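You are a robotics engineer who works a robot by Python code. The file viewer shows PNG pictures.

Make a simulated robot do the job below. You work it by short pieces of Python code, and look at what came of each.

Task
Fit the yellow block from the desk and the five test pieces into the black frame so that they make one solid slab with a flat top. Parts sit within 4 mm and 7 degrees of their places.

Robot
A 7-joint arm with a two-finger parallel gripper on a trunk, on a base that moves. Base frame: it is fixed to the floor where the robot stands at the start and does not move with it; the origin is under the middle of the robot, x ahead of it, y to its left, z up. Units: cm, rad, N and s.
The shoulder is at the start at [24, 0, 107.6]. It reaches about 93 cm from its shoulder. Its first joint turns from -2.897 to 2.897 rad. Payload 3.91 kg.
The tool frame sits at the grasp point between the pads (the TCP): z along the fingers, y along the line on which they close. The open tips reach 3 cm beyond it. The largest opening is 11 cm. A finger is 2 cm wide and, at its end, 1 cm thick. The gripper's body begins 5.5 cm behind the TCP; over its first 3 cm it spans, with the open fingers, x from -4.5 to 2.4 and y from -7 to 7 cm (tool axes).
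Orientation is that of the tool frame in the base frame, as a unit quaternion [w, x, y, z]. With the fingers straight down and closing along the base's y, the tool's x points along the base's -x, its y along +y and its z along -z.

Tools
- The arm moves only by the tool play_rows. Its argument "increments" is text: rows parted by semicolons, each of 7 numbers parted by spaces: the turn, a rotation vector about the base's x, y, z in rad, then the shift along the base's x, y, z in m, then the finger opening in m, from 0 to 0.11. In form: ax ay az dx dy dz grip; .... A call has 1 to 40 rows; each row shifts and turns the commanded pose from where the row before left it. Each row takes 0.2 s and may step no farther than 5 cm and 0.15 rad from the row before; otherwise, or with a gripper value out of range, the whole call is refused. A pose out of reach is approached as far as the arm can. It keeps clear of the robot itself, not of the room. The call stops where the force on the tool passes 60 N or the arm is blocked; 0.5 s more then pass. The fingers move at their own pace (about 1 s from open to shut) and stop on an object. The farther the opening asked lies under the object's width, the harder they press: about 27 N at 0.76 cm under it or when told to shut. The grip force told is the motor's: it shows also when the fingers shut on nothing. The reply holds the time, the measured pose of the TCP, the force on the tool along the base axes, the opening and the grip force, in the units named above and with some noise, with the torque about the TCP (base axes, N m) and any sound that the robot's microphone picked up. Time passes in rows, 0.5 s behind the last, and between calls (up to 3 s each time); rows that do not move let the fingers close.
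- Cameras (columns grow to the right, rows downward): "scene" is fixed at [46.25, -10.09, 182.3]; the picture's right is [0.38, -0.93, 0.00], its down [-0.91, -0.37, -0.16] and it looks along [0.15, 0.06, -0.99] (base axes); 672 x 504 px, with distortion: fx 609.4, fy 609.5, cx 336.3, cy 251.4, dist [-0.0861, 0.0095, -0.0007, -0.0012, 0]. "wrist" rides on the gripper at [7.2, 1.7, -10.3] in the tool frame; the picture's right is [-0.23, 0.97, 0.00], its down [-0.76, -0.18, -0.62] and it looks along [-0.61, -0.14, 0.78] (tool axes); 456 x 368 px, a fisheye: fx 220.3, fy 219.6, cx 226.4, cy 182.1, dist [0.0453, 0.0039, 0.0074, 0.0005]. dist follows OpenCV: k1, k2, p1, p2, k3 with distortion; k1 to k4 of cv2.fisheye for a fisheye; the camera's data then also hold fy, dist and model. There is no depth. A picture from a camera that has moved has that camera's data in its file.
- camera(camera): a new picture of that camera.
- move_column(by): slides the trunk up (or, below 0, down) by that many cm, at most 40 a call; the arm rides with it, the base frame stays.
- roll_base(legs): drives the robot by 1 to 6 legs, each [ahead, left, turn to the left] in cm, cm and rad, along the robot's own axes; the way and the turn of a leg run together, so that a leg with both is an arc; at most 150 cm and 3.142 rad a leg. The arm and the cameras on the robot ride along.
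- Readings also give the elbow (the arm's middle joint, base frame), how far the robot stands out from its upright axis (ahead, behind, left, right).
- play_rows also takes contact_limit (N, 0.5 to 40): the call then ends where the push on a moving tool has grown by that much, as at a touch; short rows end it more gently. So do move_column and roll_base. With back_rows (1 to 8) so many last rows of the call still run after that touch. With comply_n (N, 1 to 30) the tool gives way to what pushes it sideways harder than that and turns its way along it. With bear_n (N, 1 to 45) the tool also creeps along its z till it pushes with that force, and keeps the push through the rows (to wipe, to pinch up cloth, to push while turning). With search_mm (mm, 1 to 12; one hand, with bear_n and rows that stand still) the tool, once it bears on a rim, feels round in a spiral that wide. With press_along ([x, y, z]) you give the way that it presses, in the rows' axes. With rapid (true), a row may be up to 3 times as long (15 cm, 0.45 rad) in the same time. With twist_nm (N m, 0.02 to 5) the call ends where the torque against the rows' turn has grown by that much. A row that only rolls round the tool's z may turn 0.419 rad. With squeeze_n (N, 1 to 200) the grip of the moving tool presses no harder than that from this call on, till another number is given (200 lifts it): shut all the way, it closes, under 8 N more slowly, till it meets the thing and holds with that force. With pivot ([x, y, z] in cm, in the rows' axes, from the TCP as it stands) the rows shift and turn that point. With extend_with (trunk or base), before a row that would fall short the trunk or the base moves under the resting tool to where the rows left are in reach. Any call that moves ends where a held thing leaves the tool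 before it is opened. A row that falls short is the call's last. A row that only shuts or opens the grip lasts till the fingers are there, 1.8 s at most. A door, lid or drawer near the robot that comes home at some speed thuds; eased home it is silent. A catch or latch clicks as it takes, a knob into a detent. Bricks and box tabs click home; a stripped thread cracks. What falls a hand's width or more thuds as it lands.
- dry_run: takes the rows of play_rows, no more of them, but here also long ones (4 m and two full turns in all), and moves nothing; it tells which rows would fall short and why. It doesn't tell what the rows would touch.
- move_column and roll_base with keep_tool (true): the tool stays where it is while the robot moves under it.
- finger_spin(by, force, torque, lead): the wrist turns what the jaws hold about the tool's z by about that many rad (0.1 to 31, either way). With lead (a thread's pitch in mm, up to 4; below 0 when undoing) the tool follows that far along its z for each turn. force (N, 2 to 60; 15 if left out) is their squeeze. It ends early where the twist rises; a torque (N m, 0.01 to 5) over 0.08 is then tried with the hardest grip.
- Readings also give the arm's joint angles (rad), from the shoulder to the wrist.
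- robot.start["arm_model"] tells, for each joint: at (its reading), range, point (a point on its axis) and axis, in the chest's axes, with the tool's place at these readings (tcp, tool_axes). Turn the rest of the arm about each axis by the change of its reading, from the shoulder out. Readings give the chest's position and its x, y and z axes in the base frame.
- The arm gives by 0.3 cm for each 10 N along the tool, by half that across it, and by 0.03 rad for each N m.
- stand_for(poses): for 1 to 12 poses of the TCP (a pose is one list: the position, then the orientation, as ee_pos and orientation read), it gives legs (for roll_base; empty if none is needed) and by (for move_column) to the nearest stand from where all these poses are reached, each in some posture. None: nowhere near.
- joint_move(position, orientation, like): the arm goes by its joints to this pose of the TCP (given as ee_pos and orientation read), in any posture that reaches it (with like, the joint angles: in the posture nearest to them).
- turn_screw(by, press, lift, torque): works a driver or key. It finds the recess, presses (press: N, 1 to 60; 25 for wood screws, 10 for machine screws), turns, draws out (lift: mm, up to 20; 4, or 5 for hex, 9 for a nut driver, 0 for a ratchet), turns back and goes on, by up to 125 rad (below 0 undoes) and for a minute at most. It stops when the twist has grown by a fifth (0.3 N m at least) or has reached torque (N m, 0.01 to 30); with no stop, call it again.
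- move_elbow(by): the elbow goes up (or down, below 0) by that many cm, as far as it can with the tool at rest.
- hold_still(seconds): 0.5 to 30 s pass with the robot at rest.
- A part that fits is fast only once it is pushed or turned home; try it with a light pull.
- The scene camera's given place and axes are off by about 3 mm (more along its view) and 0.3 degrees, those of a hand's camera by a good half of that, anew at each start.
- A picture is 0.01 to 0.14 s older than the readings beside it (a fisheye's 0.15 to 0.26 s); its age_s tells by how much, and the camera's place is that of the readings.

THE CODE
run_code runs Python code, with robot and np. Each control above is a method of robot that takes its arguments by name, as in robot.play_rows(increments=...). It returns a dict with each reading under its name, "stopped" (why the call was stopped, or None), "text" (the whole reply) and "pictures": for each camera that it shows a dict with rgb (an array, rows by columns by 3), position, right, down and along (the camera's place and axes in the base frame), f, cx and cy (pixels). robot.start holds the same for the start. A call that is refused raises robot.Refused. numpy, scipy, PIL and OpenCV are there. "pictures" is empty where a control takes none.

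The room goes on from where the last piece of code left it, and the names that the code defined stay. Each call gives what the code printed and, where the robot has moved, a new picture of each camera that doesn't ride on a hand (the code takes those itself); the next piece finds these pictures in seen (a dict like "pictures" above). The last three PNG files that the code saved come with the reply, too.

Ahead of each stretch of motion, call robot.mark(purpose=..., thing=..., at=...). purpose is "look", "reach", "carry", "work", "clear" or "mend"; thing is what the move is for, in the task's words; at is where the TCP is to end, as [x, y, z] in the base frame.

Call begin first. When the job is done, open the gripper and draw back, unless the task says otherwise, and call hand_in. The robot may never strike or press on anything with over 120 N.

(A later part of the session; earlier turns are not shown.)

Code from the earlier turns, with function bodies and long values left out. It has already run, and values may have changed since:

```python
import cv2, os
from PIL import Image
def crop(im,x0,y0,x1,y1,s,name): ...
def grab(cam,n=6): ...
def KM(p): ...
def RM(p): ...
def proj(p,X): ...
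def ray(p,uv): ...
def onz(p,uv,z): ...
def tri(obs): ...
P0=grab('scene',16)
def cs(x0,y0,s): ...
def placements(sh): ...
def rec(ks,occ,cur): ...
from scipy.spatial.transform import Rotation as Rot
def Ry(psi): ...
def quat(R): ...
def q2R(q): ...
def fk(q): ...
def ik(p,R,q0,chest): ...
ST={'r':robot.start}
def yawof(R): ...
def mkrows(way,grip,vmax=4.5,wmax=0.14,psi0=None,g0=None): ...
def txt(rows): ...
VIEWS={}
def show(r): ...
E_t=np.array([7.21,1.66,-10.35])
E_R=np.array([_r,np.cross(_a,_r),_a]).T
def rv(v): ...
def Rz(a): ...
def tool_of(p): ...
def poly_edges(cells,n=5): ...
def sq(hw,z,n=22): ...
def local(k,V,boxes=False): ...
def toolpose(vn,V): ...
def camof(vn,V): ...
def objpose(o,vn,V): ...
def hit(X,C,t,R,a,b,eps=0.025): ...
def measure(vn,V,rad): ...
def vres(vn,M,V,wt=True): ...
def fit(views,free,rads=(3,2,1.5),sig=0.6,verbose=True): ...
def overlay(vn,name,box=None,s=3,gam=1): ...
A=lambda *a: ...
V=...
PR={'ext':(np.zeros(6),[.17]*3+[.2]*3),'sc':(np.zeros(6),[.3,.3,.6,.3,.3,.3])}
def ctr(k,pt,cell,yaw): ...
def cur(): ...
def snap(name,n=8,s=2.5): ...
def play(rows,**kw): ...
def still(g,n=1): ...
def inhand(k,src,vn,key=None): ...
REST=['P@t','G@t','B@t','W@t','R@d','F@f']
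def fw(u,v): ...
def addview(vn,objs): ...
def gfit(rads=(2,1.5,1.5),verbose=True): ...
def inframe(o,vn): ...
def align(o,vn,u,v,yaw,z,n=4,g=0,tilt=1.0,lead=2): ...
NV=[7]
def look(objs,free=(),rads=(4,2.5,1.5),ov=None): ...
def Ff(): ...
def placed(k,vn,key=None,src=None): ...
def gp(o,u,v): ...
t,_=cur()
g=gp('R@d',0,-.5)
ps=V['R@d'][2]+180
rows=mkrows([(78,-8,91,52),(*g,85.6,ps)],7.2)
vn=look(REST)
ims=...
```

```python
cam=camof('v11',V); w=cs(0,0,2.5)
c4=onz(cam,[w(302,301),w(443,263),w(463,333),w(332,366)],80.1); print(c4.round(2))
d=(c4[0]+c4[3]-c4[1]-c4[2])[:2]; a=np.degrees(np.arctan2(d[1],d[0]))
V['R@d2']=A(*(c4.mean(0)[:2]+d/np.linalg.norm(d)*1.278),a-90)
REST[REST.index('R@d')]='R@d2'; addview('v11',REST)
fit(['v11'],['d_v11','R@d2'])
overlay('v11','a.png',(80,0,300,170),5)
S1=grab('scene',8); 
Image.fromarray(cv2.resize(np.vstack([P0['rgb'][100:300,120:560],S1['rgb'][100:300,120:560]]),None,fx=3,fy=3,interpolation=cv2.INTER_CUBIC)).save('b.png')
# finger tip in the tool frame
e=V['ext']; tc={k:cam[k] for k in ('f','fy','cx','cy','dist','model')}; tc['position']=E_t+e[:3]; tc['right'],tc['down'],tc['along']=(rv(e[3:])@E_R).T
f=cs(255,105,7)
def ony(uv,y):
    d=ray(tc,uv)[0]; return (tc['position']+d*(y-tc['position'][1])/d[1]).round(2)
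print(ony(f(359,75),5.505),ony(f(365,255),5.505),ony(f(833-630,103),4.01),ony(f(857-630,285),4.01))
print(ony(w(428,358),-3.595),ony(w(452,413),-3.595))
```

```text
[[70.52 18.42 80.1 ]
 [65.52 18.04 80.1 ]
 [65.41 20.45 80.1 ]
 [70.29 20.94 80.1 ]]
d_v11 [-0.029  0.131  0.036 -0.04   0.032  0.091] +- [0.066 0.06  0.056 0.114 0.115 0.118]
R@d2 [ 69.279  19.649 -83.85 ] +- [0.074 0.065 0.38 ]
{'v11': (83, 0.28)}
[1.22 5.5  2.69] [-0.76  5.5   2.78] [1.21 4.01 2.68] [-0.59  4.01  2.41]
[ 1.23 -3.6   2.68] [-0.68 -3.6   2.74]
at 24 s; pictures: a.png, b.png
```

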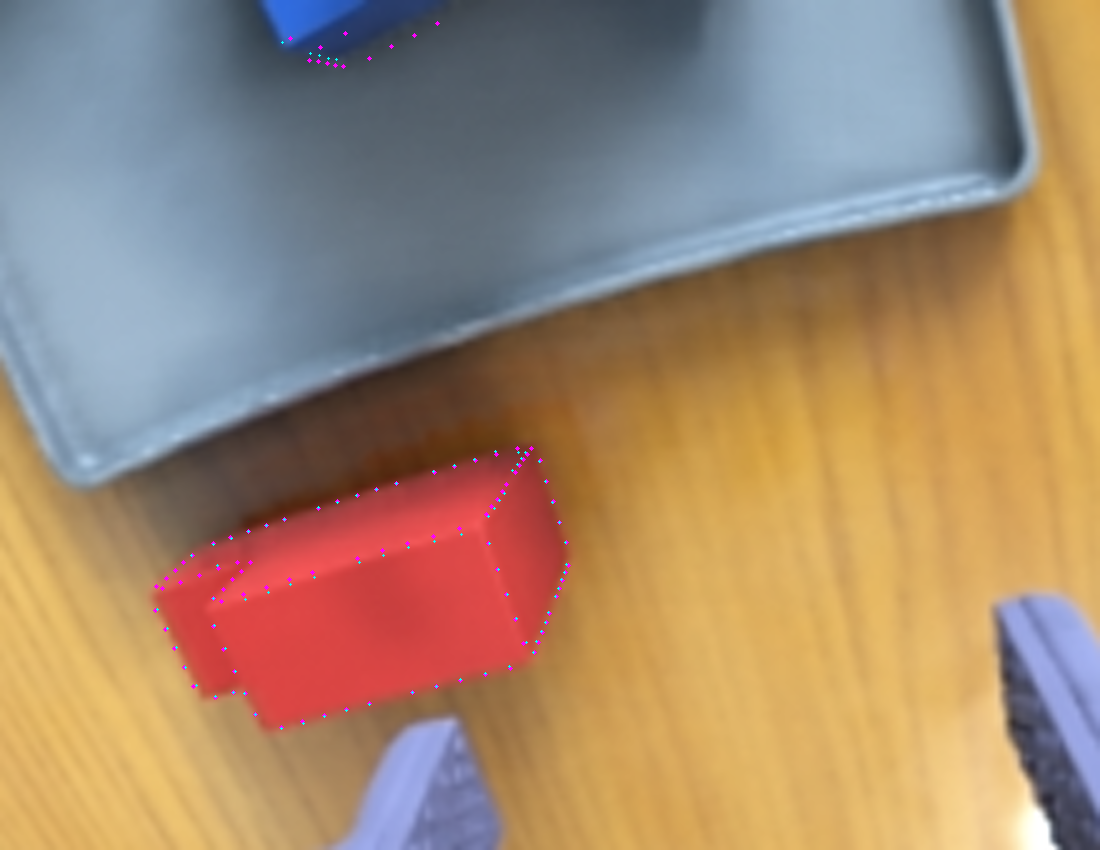

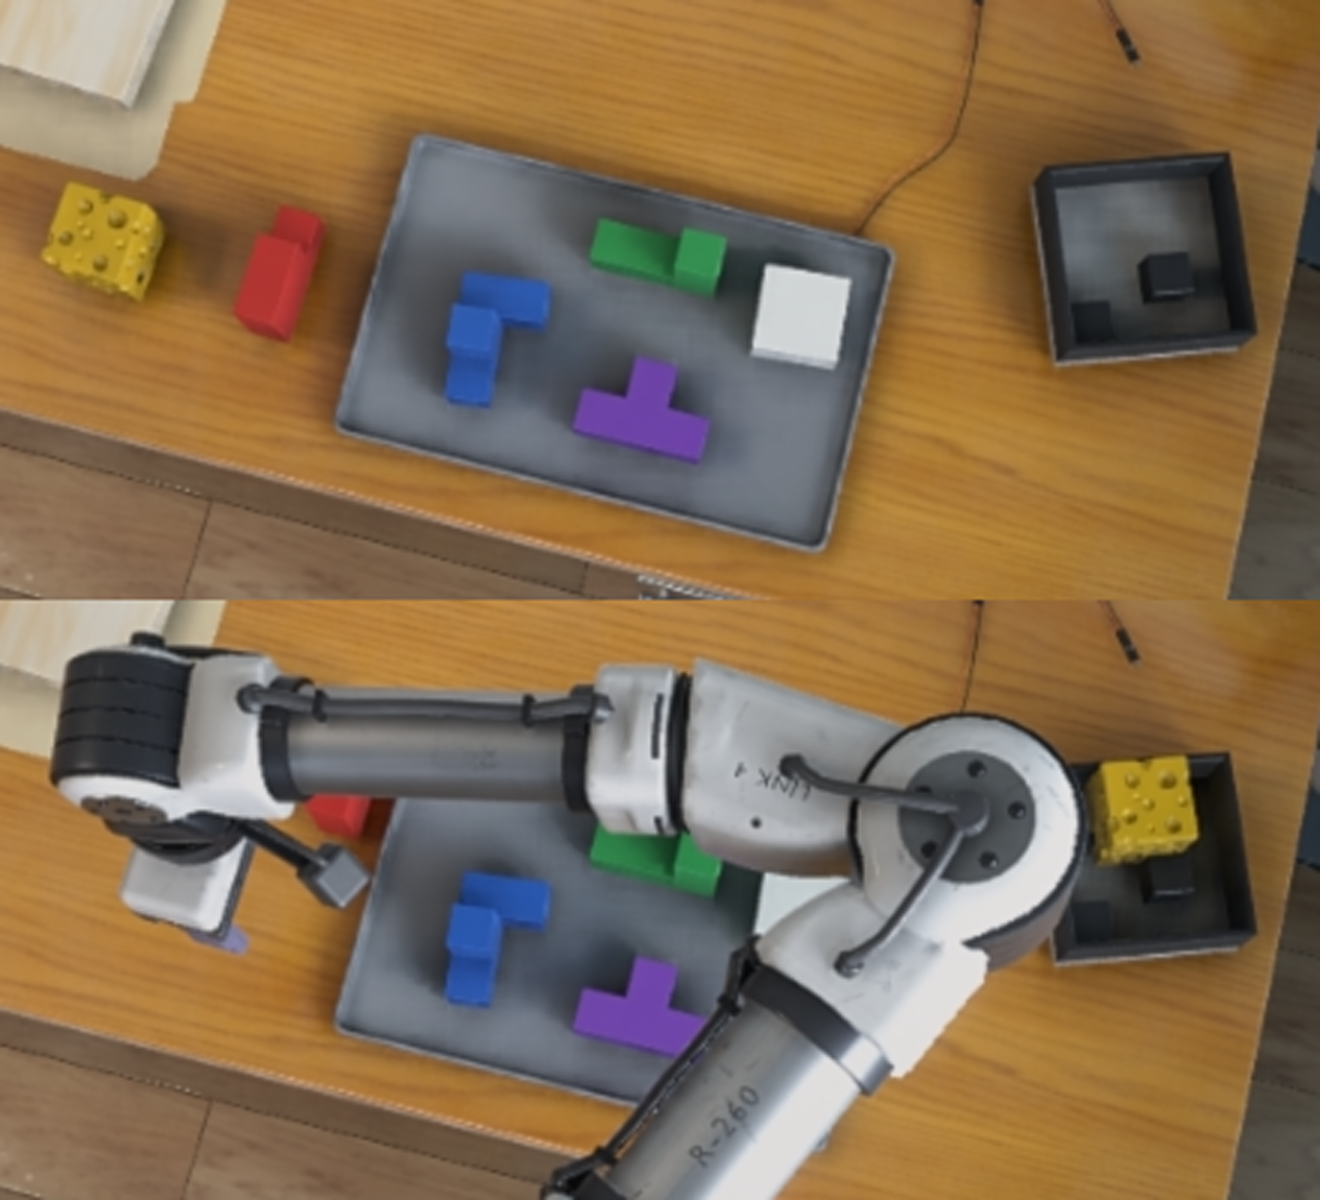

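```python
PR['ext']=(A(-.33,0,0.05,0,0,0),[.08,.17,.17]+[.25]*3); PR['Y@hand']=(A(0.4,0,-5.7,-90,0,0),[.3,.02,.3,.3,.3,.5]); PR['Y@f']=(V['Y@f'].copy(),[1,1,1])
gfit(rads=(3,2,1.5,1.5),verbose=[k for k in V if not k.startswith('d_')]+['d_v11'])
print(inframe('Y@f','v10'),inframe('Y@hand','v9'))
def tips():
    e=V['ext']; tc['position']=E_t+e[:3]; tc['right'],tc['down'],tc['along']=(rv(e[3:])@E_R).T
    f=cs(255,105,7); w=cs(0,0,2.5)
    return np.mean([ony(f(359,75),5.505),ony(f(365,255),5.505),ony(w(428,358),-3.595),ony(w(452,413),-3.595)],0)
print('tips',tips())
TIP=tips()[2]
g=gp('R@d2',0,-.5); ps=V['R@d2'][2]+180; top=V['z'][0]+2*V['dim'][2]; print(g,ps,top)
robot.mark(purpose='reach',thing='red test piece',at=[*g.round(2).tolist(),round(top-1.25+TIP,2)])
play(mkrows([(*g,85.6,ps),(*g,top+TIP+0.8,ps)],7.2,vmax=2.5))
vn=look(REST,['R@d2'])
t,R=toolpose(vn,V); print(t,yawof(R),gp('R@d2',0,-.5))
```

```text
dim [2.553 0.054 2.475] +- [0.006 0.005 0.01 ]
ydim [4.932 4.938 4.93 ] +- [0.018 0.026 0.048]
z [75.161 75.616 75.8  ] +- [0.149 0.147 0.149]
ext [-0.321 -0.007  0.038 -0.009  0.077  0.17 ] +- [0.051 0.029 0.144 0.06  0.072 0.061]
sc [ 0.04  -0.061  0.03   0.056  0.276 -0.191] +- [0.233 0.213 0.185 0.108 0.128 0.06 ]
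fdim [5.565 5.148 3.384 2.451 2.43 ] +- [0.01  0.01  0.028 0.012 0.037]
P@t [ 64.377  -2.342 -82.383] +- [0.051 0.04  0.226]
G@t [ 72.904   0.437 -82.227] +- [0.051 0.041 0.204]
B@t [ 64.608   7.198 -76.127] +- [0.051 0.04  0.268]
R@d [ 63.827  20.815 -83.685] +- [0.053 0.047 0.307]
Y@d [ 61.385  31.305 -85.577] +- [0.06  0.053 0.525]
W@t [ 72.746  -8.729 -78.275] +- [0.051 0.039 0.191]
F@f [ 83.719 -26.432 -62.855] +- [0.057 0.041 0.078]
Y@hand [  0.418  -0.001  -5.76  -89.92   -0.097  -0.231] +- [0.056 0.019 0.15  0.223 0.213 0.254]
Y@f [ 85.935 -25.145 -62.632] +- [0.064 0.046 0.496]
d_v11 [-0.015  0.112  0.045 -0.056  0.026  0.093] +- [0.057 0.053 0.058 0.114 0.115 0.117]
R@d2 [ 69.265  19.864 -83.8  ] +- [0.062 0.061 0.384]
{'v0': (204, 0.2), 'v1': (409, 0.21), 'v3': (394, 0.24), 'v4': (415, 0.19), 's0': (525, 0.15), 'v5': (307, 0.23), 'v6': (242, 0.13), 'v7': (230, 0.16), 'v8': (200, 0.19), 'v9': (200, 0.19), 'v10': (255, 0.18), 'v11': (87, 0.24)}
(array([-0.13401006,  2.55822706,  0.        ]), np.float64(0.22332373814477757), array([0., 0.])) (array([-0.0545637 ,  2.64583755,  0.00542161]), np.float64(0.34977844837147504), array([-0.0346903 , -0.59862317]))
tips [0.015  0.95   2.7525]
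[67.99559631 19.72636053] 96.20013631681209 80.1110758891724
t 25.1 pos [68.15, 19.99, 83.42] yaw/tilt [96.32  0.09  0.08] F [0.4, -0.1, 0.2] T [0.0, -0.04, 0.02] w 7.19 ff 0.1 stop None q [0.483, 1.641, -1.716, 2.173, 1.548, -1.41, 0.002]
   >> joints allow a turn about the tool's z of: [2.967, -2.967]
   cam-derived [68.35 19.9  83.43] [96.3  -0.05  0.09]
d_v12 [-0.099  0.043 -0.006 -0.006  0.068  0.011] +- [0.07 0.07 0.07 0.12 0.12 0.12]
R@d2 [ 69.088  19.652 -75.32 ] +- [0.181 0.116 1.496]
{'v12': (11, 0.56)}
[68.24887493 19.9473222  83.42663459] 96.31244646758918 [67.85335584 19.3287506 ]
at 25 s; pictures: scene, w.png
```

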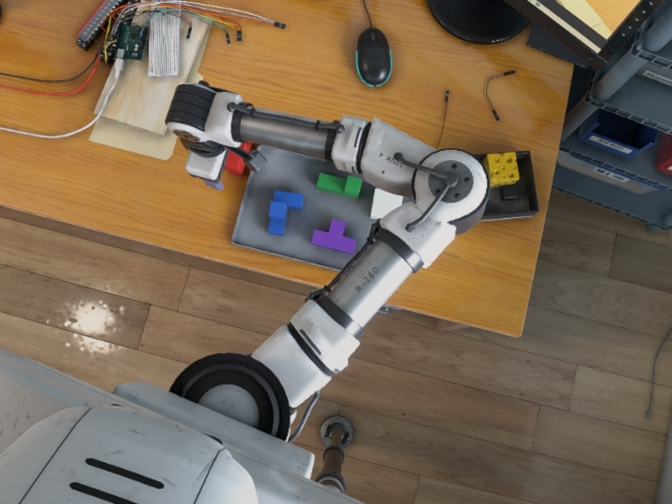

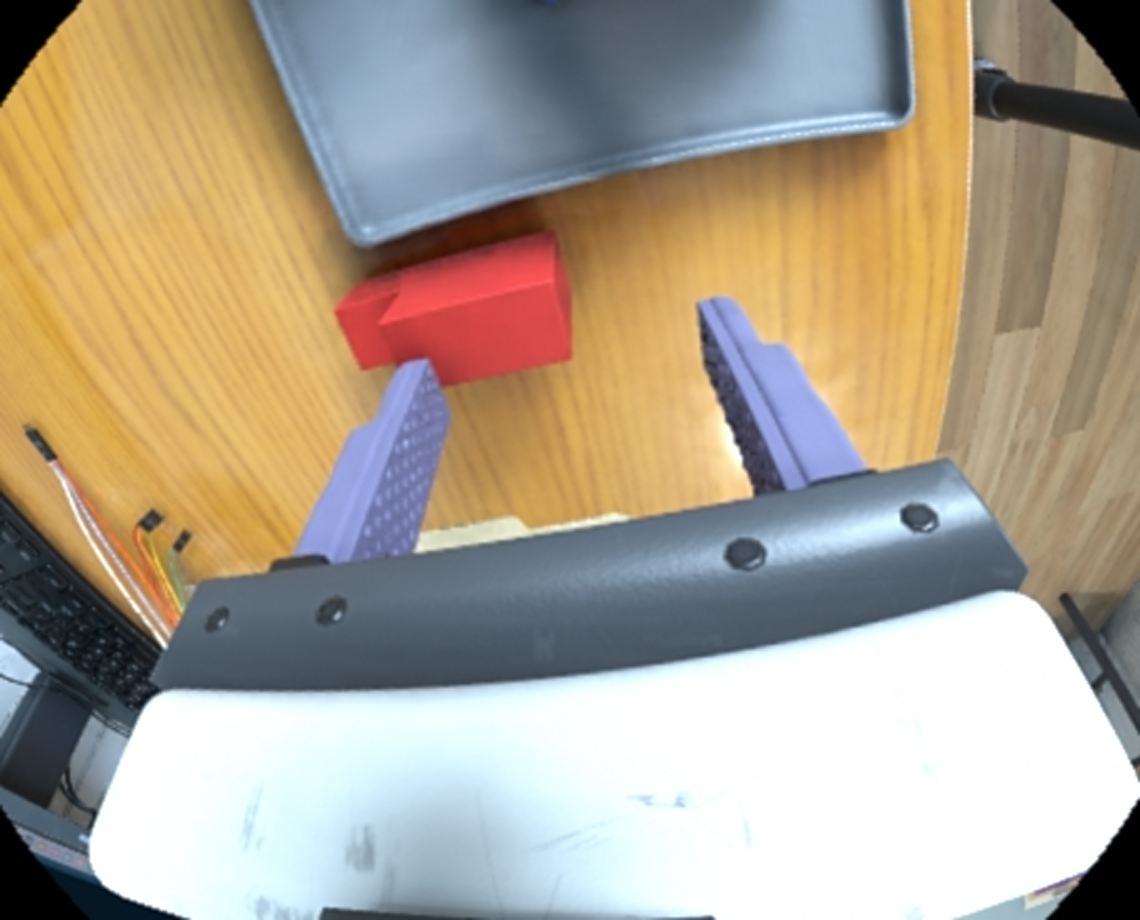

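```python
V['R@d2']=A(69.265,19.864,-83.8)
p=snap('v13'); NV[0]=14
print('change',np.abs(p['rgb'].astype(float)-VIEWS['v12']['rgb'])[80:170,120:250].mean())
REST[REST.index('R@d2')]='R@d3'; addview('v12',REST); addview('v13',REST)
cam=camof('v12',V); w=cs(0,0,2.5)
c3=onz(cam,[w(380,320),w(557,281),w(572,358)],80.1); print(c3.round(2))
d=(c3[0]-c3[1])[:2]; a=np.degrees(np.arctan2(d[1],d[0]))
V['R@d3']=A(*((c3[0]+c3[2])[:2]/2+d/np.linalg.norm(d)*1.278),a-90)
fit(['v12'],['R@d3']); fit(['v13'],['R@d3'])
overlay('v13','a.png',(80,0,300,170),5)
```

```text
change 2.5322792022792022
[[73.21 18.29 80.1 ]
 [68.23 17.9  80.1 ]
 [68.11 20.22 80.1 ]]
R@d3 [ 71.946  19.441 -83.942] +- [0.016 0.014 0.321]
{'v12': (69, 0.33)}
R@d3 [ 71.947  19.441 -83.964] +- [0.016 0.014 0.323]
{'v13': (70, 0.33)}
at 25 s; pictures: w.png, a.png
```

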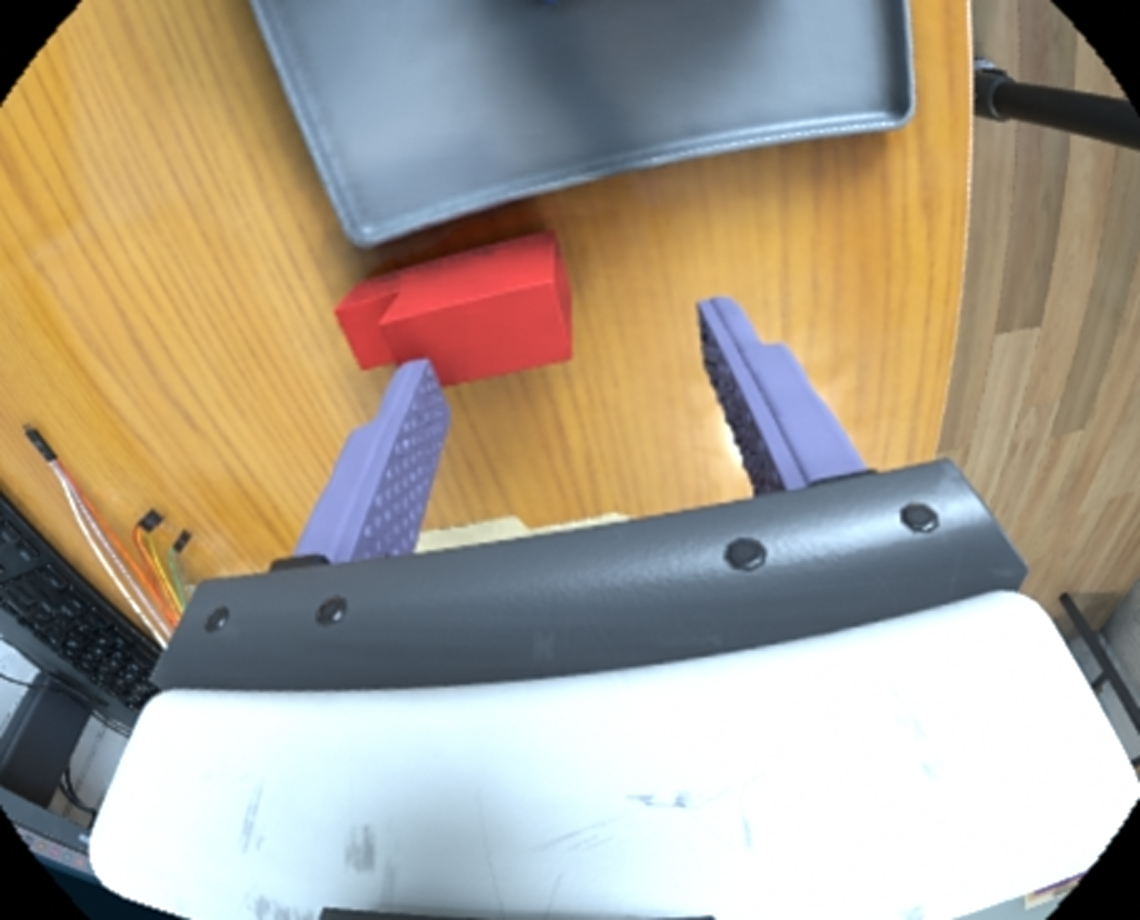

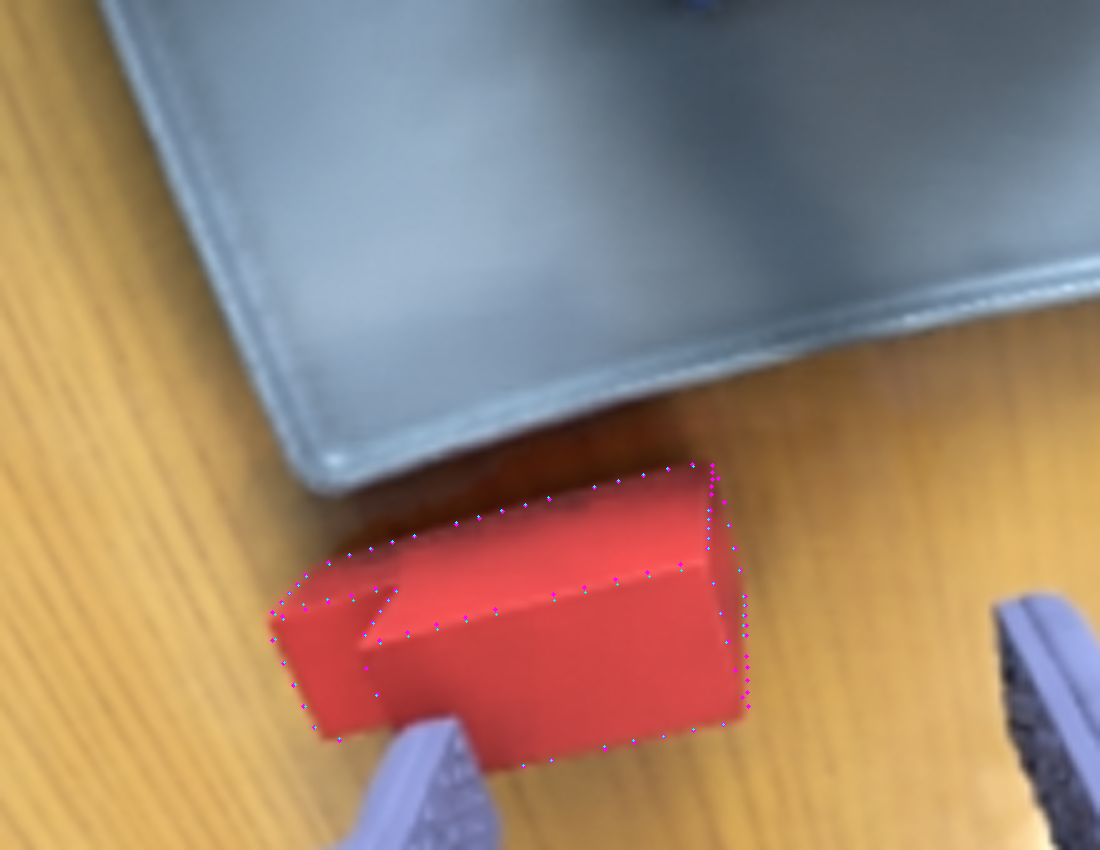

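```python
del VIEWS['v13'],V['d_v13']
def cur():
    t,R=tool_of(robot.camera(camera='wrist')['pictures']['wrist']); r=ST['r']
    return (t+r['ee_pos'])/2, Rot.from_rotvec(Rot.from_matrix(q2R(r['orientation'])@R.T).as_rotvec()/2).as_matrix()@R
g=gp('R@d3',0,-.5); ps=V['R@d3'][2]+180; old=V['R@d3'].copy()
robot.mark(purpose='reach',thing='red test piece',at=[*g.round(2).tolist(),round(top-1.25+TIP,2)])
play(mkrows([(*g,83.4,ps)],7.2,vmax=2.5))
vn=look(REST,['R@d3'])
t,R=toolpose(vn,V); g=gp('R@d3',0,-.5); print(t,yawof(R),g)
if np.abs(V['R@d3']-old)[:2].max()<.35 and len(measure(vn,V,1.5)['R@d3'][0])>45:
    d=A(*g,top-1.25+TIP)-t
    play([[0,0,0,*(d[:2]/200*(i<2)),d[2]/300,.072] for i in range(3)]+still(0),squeeze_n=27)
    snap('tmp'); del VIEWS['tmp']
```

```text
t 26.0 pos [70.53, 19.21, 83.58] yaw/tilt [95.91  0.01  0.16] F [0.0, -0.2, 0.3] T [-0.04, 0.01, 0.02] w 7.19 ff 0.1 stop None q [0.504, 1.637, -1.71, 2.119, 1.555, -1.417, -0.065]
   >> joints allow a turn about the tool's z of: [2.967, -2.793]
   cam-derived [70.61 19.18 83.57] [95.85  0.02  0.12]
d_v14 [-0.08   0.033  0.032  0.099 -0.014  0.061] +- [0.07  0.07  0.044 0.115 0.116 0.12 ]
R@d3 [ 72.338  19.248 -84.062] +- [0.072 0.074 0.364]
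{'v14': (77, 0.24)}
[70.60971438 19.17703916 83.59152026] 95.85403049309537 [71.06860157 19.11624431]
at 26 s; pictures: scene, w.png
```

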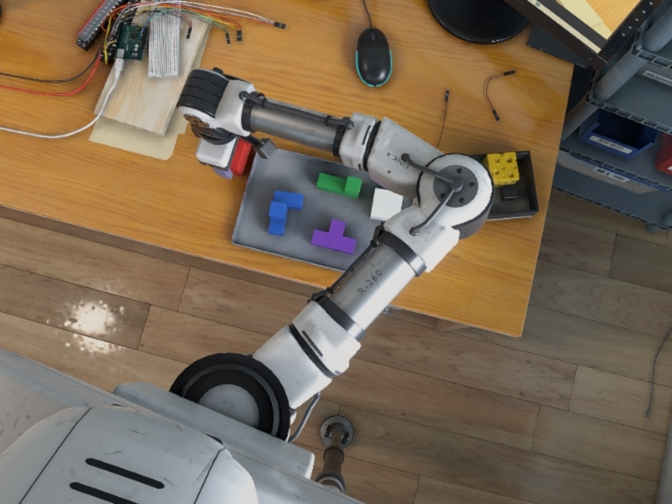

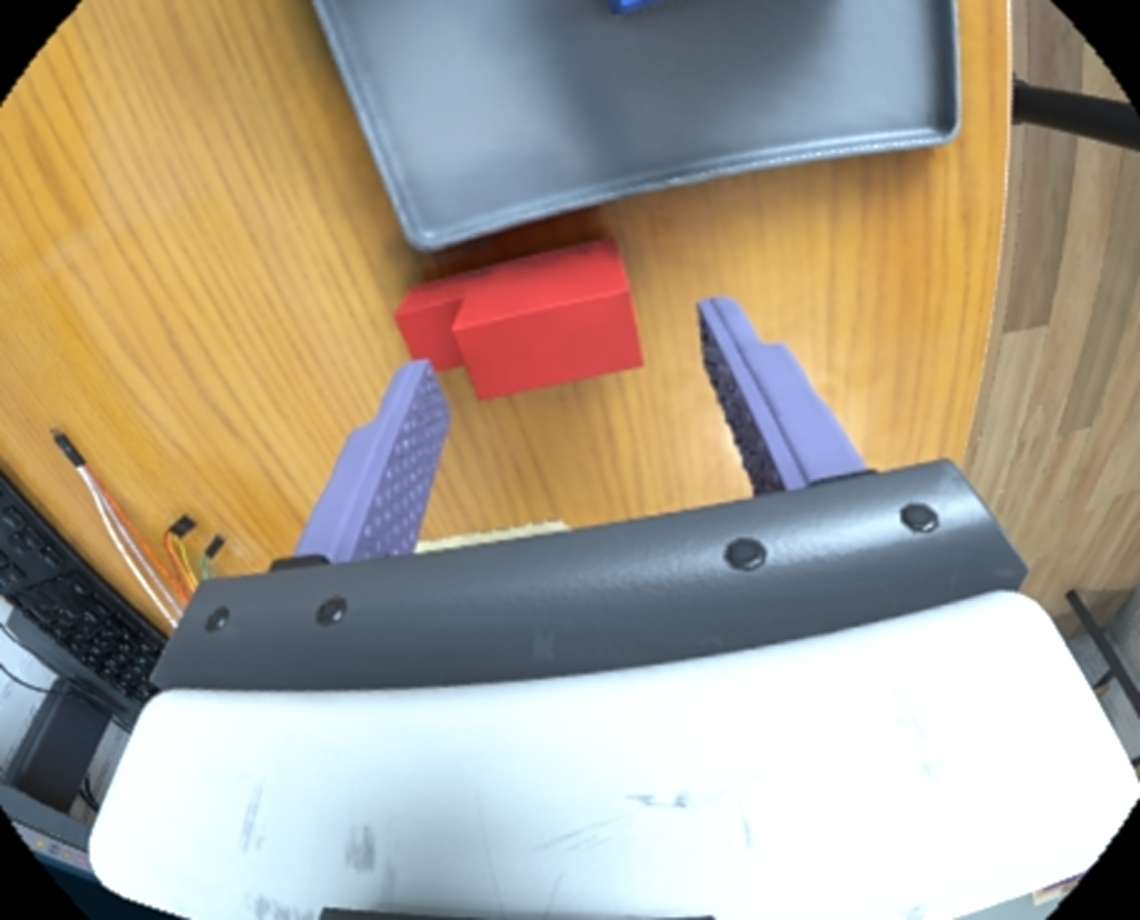

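```python
V['R@d4']=V['R@d3'].copy(); V['R@d3']=old; REST[REST.index('R@d3')]='R@d4'; addview(vn,REST)
d=A(*g,top-1.25+TIP)-t
play([[0,0,0,*(d[:2]/200*(i<2)),d[2]/300,.072] for i in range(3)]+still(0),squeeze_n=27)
REST.remove('R@d4')
def grasped(k,src,yaw):
    vn='v%d'%NV[0]; NV[0]+=1; snap(vn); addview(vn,REST+[k+'@hand']); inhand(k,src,vn)
    m=V[k+'@hand'].copy(); m[3]=yaw+360*round((m[3]-yaw)/360); PR[k+'@hand']=(m,[.4,.4,.15,.5,.5,.5])
    fit([vn],['d_'+vn,k+'@hand'],rads=(4,2.5,1.5)); overlay(vn,'a.png',(140,70,310,220),7); return vn
vn=grasped('R','R@d4',180)
```

```text
t 28.2 pos [70.99, 19.12, 81.63] yaw/tilt [95.91  0.01  0.16] F [0.4, 0.0, -0.7] T [0.0, -0.02, 0.0] w 4.92 ff 26.6 stop None q [0.501, 1.613, -1.752, 2.1, 1.515, -1.391, -0.077]
   >> joints allow a turn about the tool's z of: [3.142, -2.793]
   cam-derived [71.04 19.01 81.58] [95.89  0.01  0.1 ]
d_v15 [-0.036  0.088  0.052  0.055 -0.007  0.031] +- [0.068 0.063 0.07  0.12  0.12  0.119]
R@hand [   0.285   -1.269   -6.463 -180.056    0.004    0.802] +- [0.032 0.033 0.066 0.311 0.442 0.296]
{'v15': (53, 0.16)}
at 28 s; pictures: scene, w.png, a.png
```

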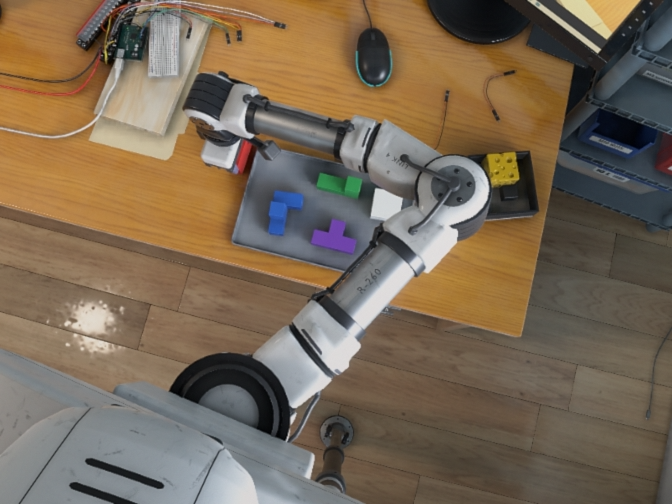

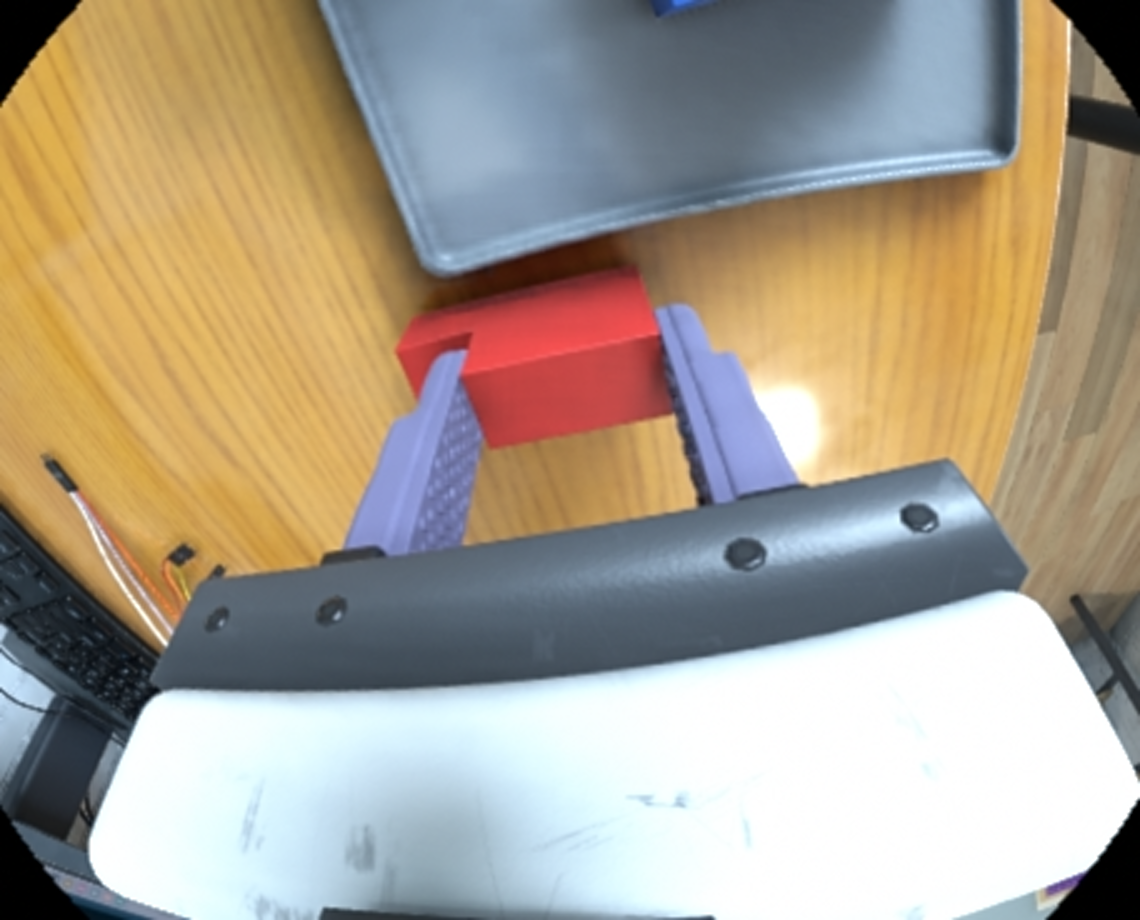

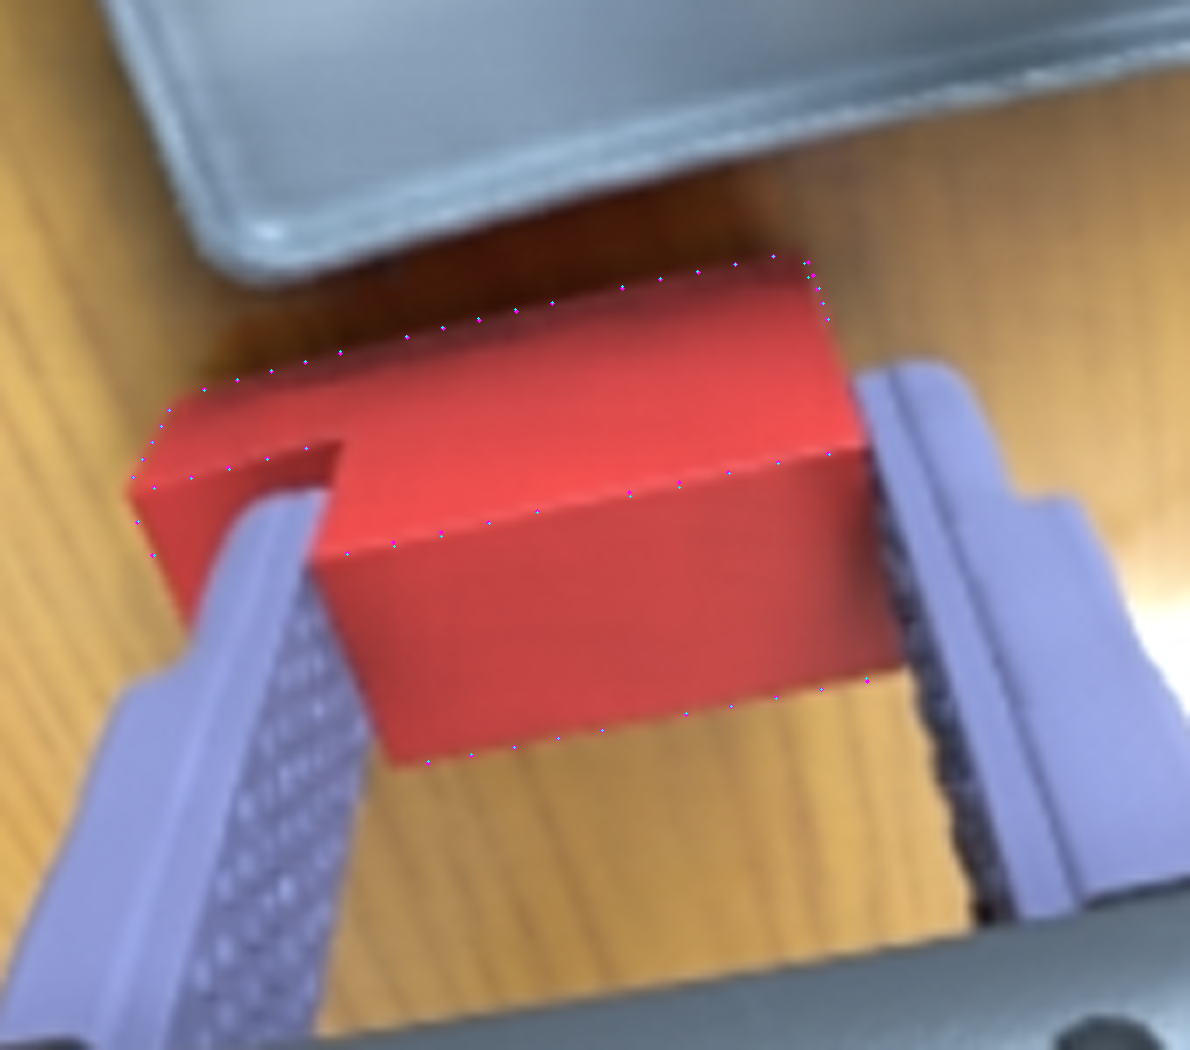

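```python
def tcpfor(o,u,v,yaw,z):
    h=V[o]; ps=V['F@f'][2]+yaw-h[3]; ps=(ps+180)%360-180
    return A(*fw(u,v),V['z'][2]+z)-Rz(ps)@h[:3],ps
tg,ps=tcpfor('R@hand',-3.87,1.30,180,5.7); print(tg,ps)
robot.mark(purpose='carry',thing='red test piece',at=(tg-[0,0,5.7]).round(2).tolist())
t,R=cur(); y0=yawof(R)
rows=mkrows([(t[0],t[1],90,y0),(t[0]+1.5,t[1]-6,90.5,y0-25),(tg[0]-.5,tg[1]+1.5,90.5,ps+4),(*tg,ps)],0)
print(robot.dry_run(increments=txt(rows))['text'],len(rows))
play(rows); vn=look(REST+['R@hand'],['R@hand'])
overlay(vn,'a.png',(90,50,320,230),6,gam=.6)
```

```text
[ 84.10863279 -21.56156064  87.96364725] -62.79982898903586
every row is in reach 24
t 33.4 pos [84.15, -21.44, 87.82] yaw/tilt [-62.77   0.06  -0.1 ] F [-0.1, -0.4, -0.7] T [0.01, 0.02, -0.02] w 4.92 ff 27.5 stop None q [1.213, 1.773, -1.73, 1.71, 1.751, -1.389, 1.555]
   >> joints allow a turn about the tool's z of: [1.571, -4.538]
   cam-derived [ 84.22 -21.44  87.82] [-62.74   0.05  -0.11]
d_v16 [-0.099  0.085  0.095 -0.     0.017  0.048] +- [0.026 0.027 0.034 0.111 0.11  0.101]
R@hand [   0.231   -1.244   -6.357 -180.083    0.01     0.336] +- [0.036 0.047 0.088 0.283 0.462 0.352]
{'v16': (134, 0.32)}
v16 R@hand in frame [-4.055  1.485  5.765] -179.89 [0.25 0.09]
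at 33 s; pictures: scene, w.png, a.png
```

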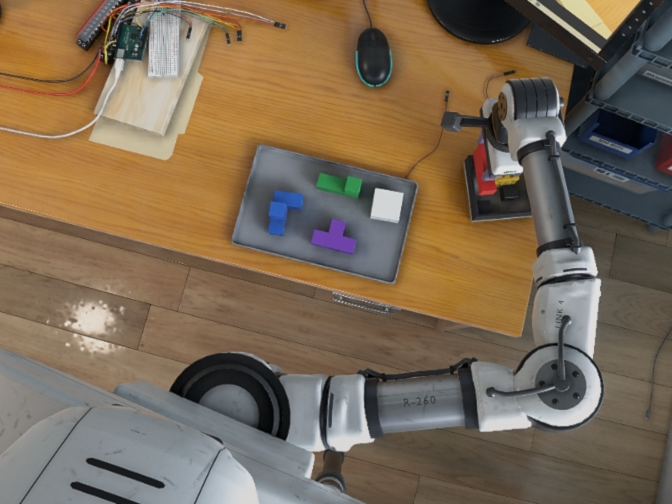

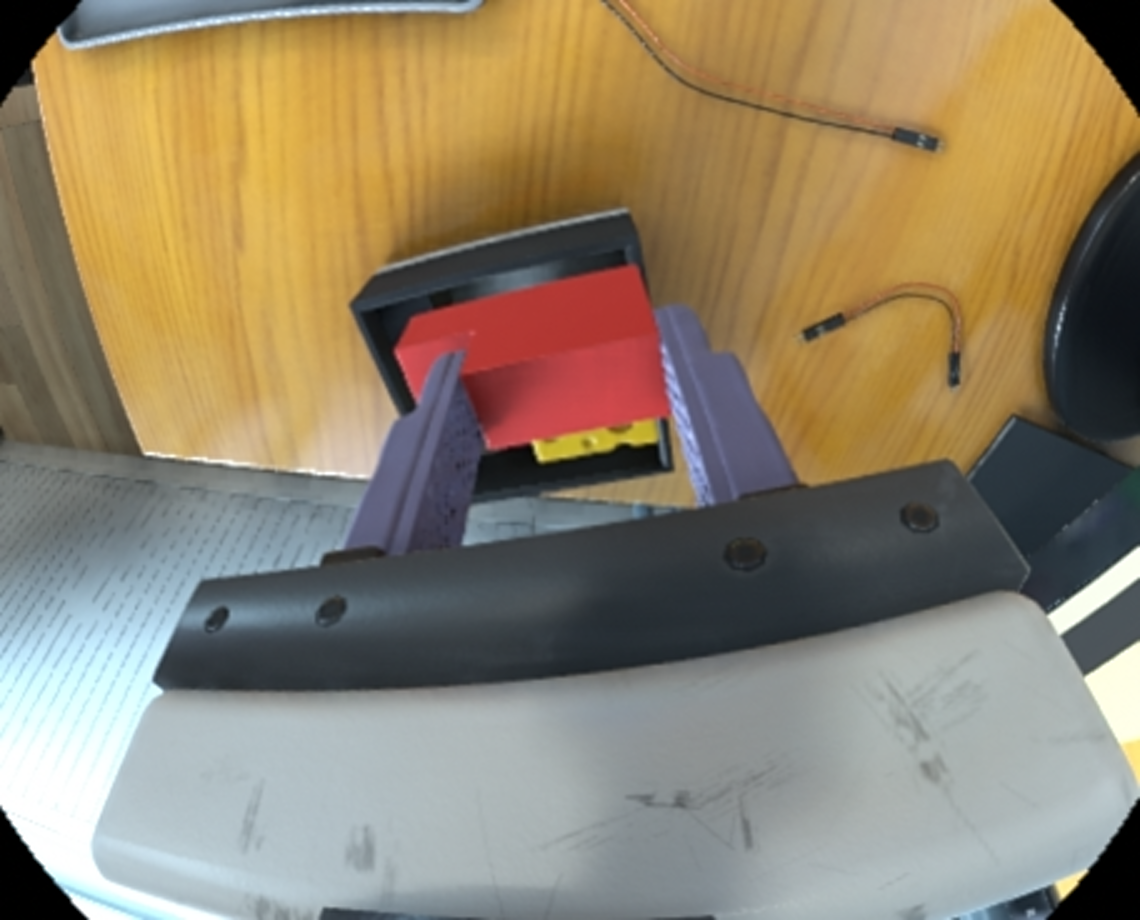

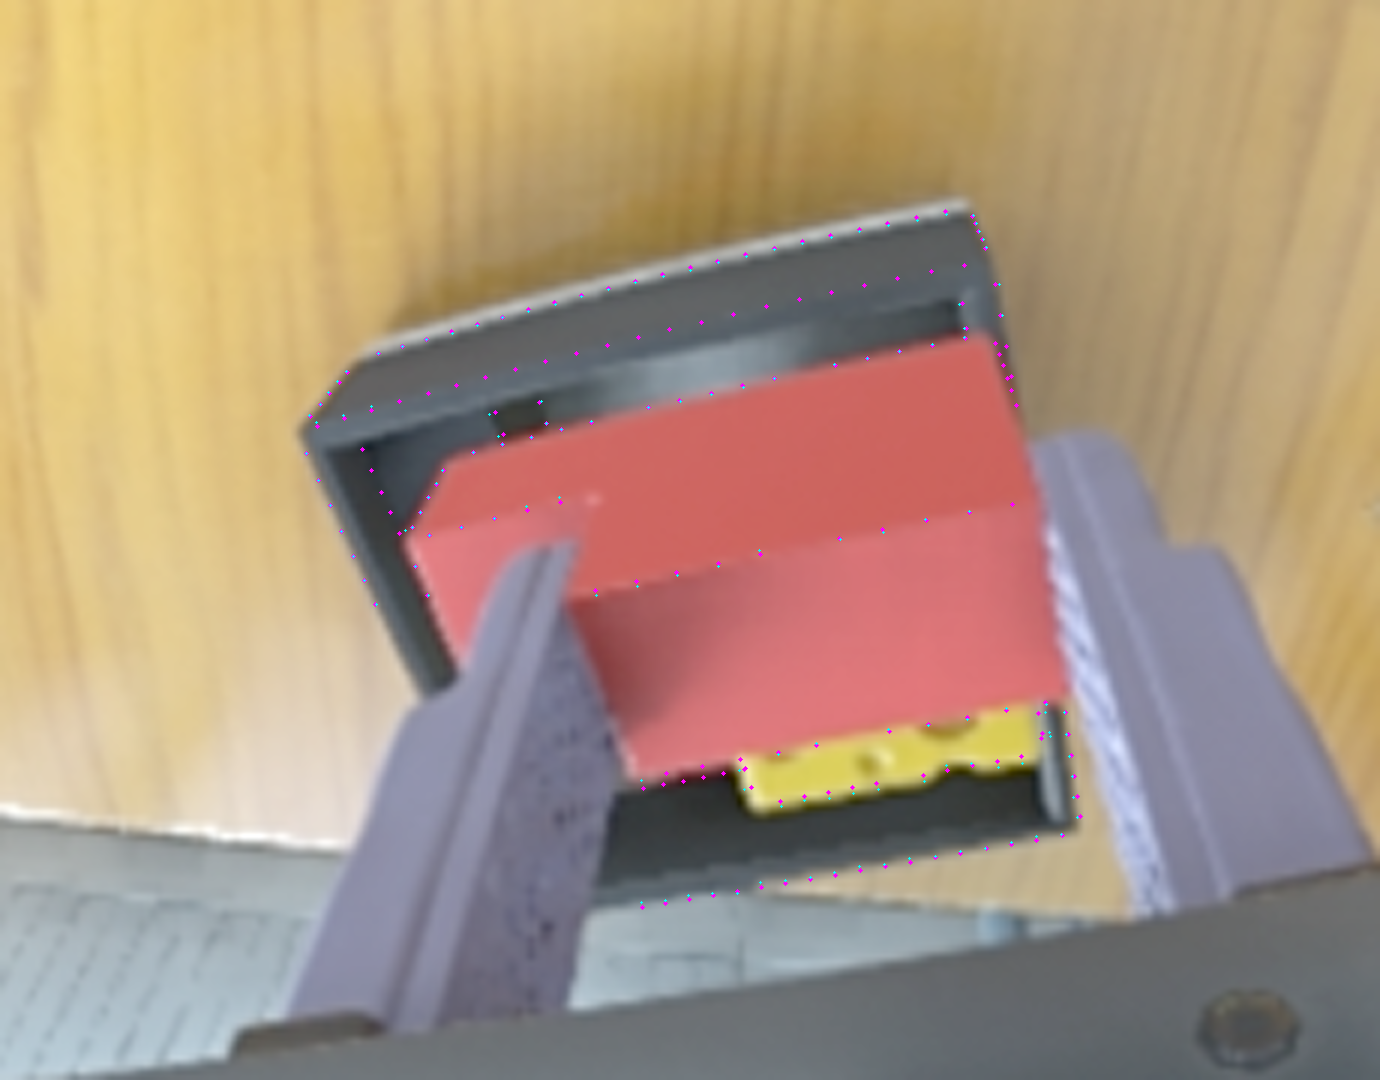

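```python
KEY=['dim','fdim','ydim','ext','z','F@f']
gfit(verbose=KEY+['R@hand']); print(inframe('R@hand',vn),inframe('Y@f',vn))
play(align('R@hand',vn,-3.94,1.30,180,3.6,n=5,tilt=.5),contact_limit=4)
vn=look(REST+['R@hand']); print(Ff())
gfit(verbose=KEY+['R@hand']); print(inframe('R@hand',vn),inframe('Y@f',vn))
overlay(vn,'a.png',(90,50,320,230),6,gam=.6)
```

```text
dim [2.553 0.057 2.489] +- [0.005 0.005 0.009]
ydim [4.934 4.932 4.967] +- [0.017 0.024 0.041]
z [75.143 75.625 75.863] +- [0.112 0.111 0.114]
ext [-0.253 -0.006  0.02   0.015 -0.028  0.168] +- [0.04  0.028 0.108 0.057 0.068 0.059]
fdim [5.569 5.137 3.319 2.452 2.378] +- [0.01  0.01  0.027 0.012 0.036]
F@f [ 83.695 -26.457 -62.898] +- [0.042 0.034 0.076]
R@hand [   0.228   -1.289   -6.433 -180.078   -0.048    0.715] +- [0.045 0.036 0.109 0.259 0.428 0.247]
{'v0': (207, 0.21), 'v1': (420, 0.21), 'v3': (393, 0.24), 'v4': (417, 0.2), 's0': (522, 0.16), 'v5': (305, 0.21), 'v6': (239, 0.12), 'v7': (228, 0.17), 'v8': (196, 0.17), 'v9': (198, 0.19), 'v10': (255, 0.17), 'v11': (90, 0.22), 'v12': (69, 0.24), 'v14': (77, 0.2), 'v15': (53, 0.17), 'v16': (135, 0.23)}
(array([-4.03865896,  1.45720837,  5.61643617]), np.float64(-179.83190386843717), array([0.62176214, 0.16658488])) (array([-0.13277971,  2.50870364,  0.        ]), np.float64(0.2653013431548827), array([0., 0.]))
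shift [-0.12 -0.14 -2.02] turn [-0.24 -0.22 -0.17]
t 34.6 pos [84.1, -21.63, 87.15] yaw/tilt [-62.93  -0.43  -0.4 ] F [0.2, 0.4, -0.8] T [-0.01, 0.02, -0.04] w 4.92 ff 26.8 stop stopped in row 4: the force on the tool changed by as much as was asked; the commanded pose now lies on the row's line, as far along as the tool got q [1.22, 1.763, -1.737, 1.717, 1.731, -1.379, 1.56]
   >> joints allow a turn about the tool's z of: [1.571, -4.538]
   >> stopped in row 4: the force on the tool changed by as much as was asked; the commanded pose now lies on the row's line, as far along as the tool got
   cam-derived [ 84.17 -21.58  87.25] [-62.94  -0.4   -0.34]
d_v17 [-0.119 -0.117 -0.147 -0.1   -0.018  0.064] +- [0.023 0.024 0.03  0.109 0.109 0.096]
{'v17': (150, 0.16)}
v17 R@hand in frame [-3.793  1.304  4.902] 179.93 [ 0.2  -0.13]
[-0.3  0.4 -0.8]
dim [2.554 0.058 2.489] +- [0.005 0.005 0.009]
ydim [4.934 4.928 4.979] +- [0.017 0.023 0.038]
z [75.14  75.626 75.881] +- [0.11  0.109 0.112]
ext [-0.269 -0.008  0.028  0.018 -0.052  0.16 ] +- [0.038 0.027 0.106 0.056 0.066 0.058]
fdim [5.575 5.132 3.287 2.456 2.35 ] +- [0.009 0.01  0.025 0.012 0.035]
F@f [ 83.724 -26.448 -62.907] +- [0.037 0.031 0.074]
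R@hand [   0.242   -1.291   -6.423 -180.09    -0.112    0.692] +- [0.038 0.028 0.106 0.227 0.397 0.215]
{'v0': (206, 0.21), 'v1': (418, 0.2), 'v3': (393, 0.24), 'v4': (417, 0.2), 's0': (521, 0.15), 'v5': (305, 0.21), 'v6': (240, 0.11), 'v7': (229, 0.17), 'v8': (195, 0.17), 'v9': (199, 0.19), 'v10': (255, 0.16), 'v11': (90, 0.21), 'v12': (69, 0.24), 'v14': (77, 0.2), 'v15': (52, 0.2), 'v16': (136, 0.2), 'v17': (150, 0.12)}
(array([-3.80465191,  1.30167873,  4.89201129]), np.float64(179.9114109918511), array([ 0.18560602, -0.08305244])) (array([-0.13164537,  2.49225352,  0.        ]), np.float64(0.2895038459933036), array([0., 0.]))
at 35 s; pictures: scene, w.png, a.png
```

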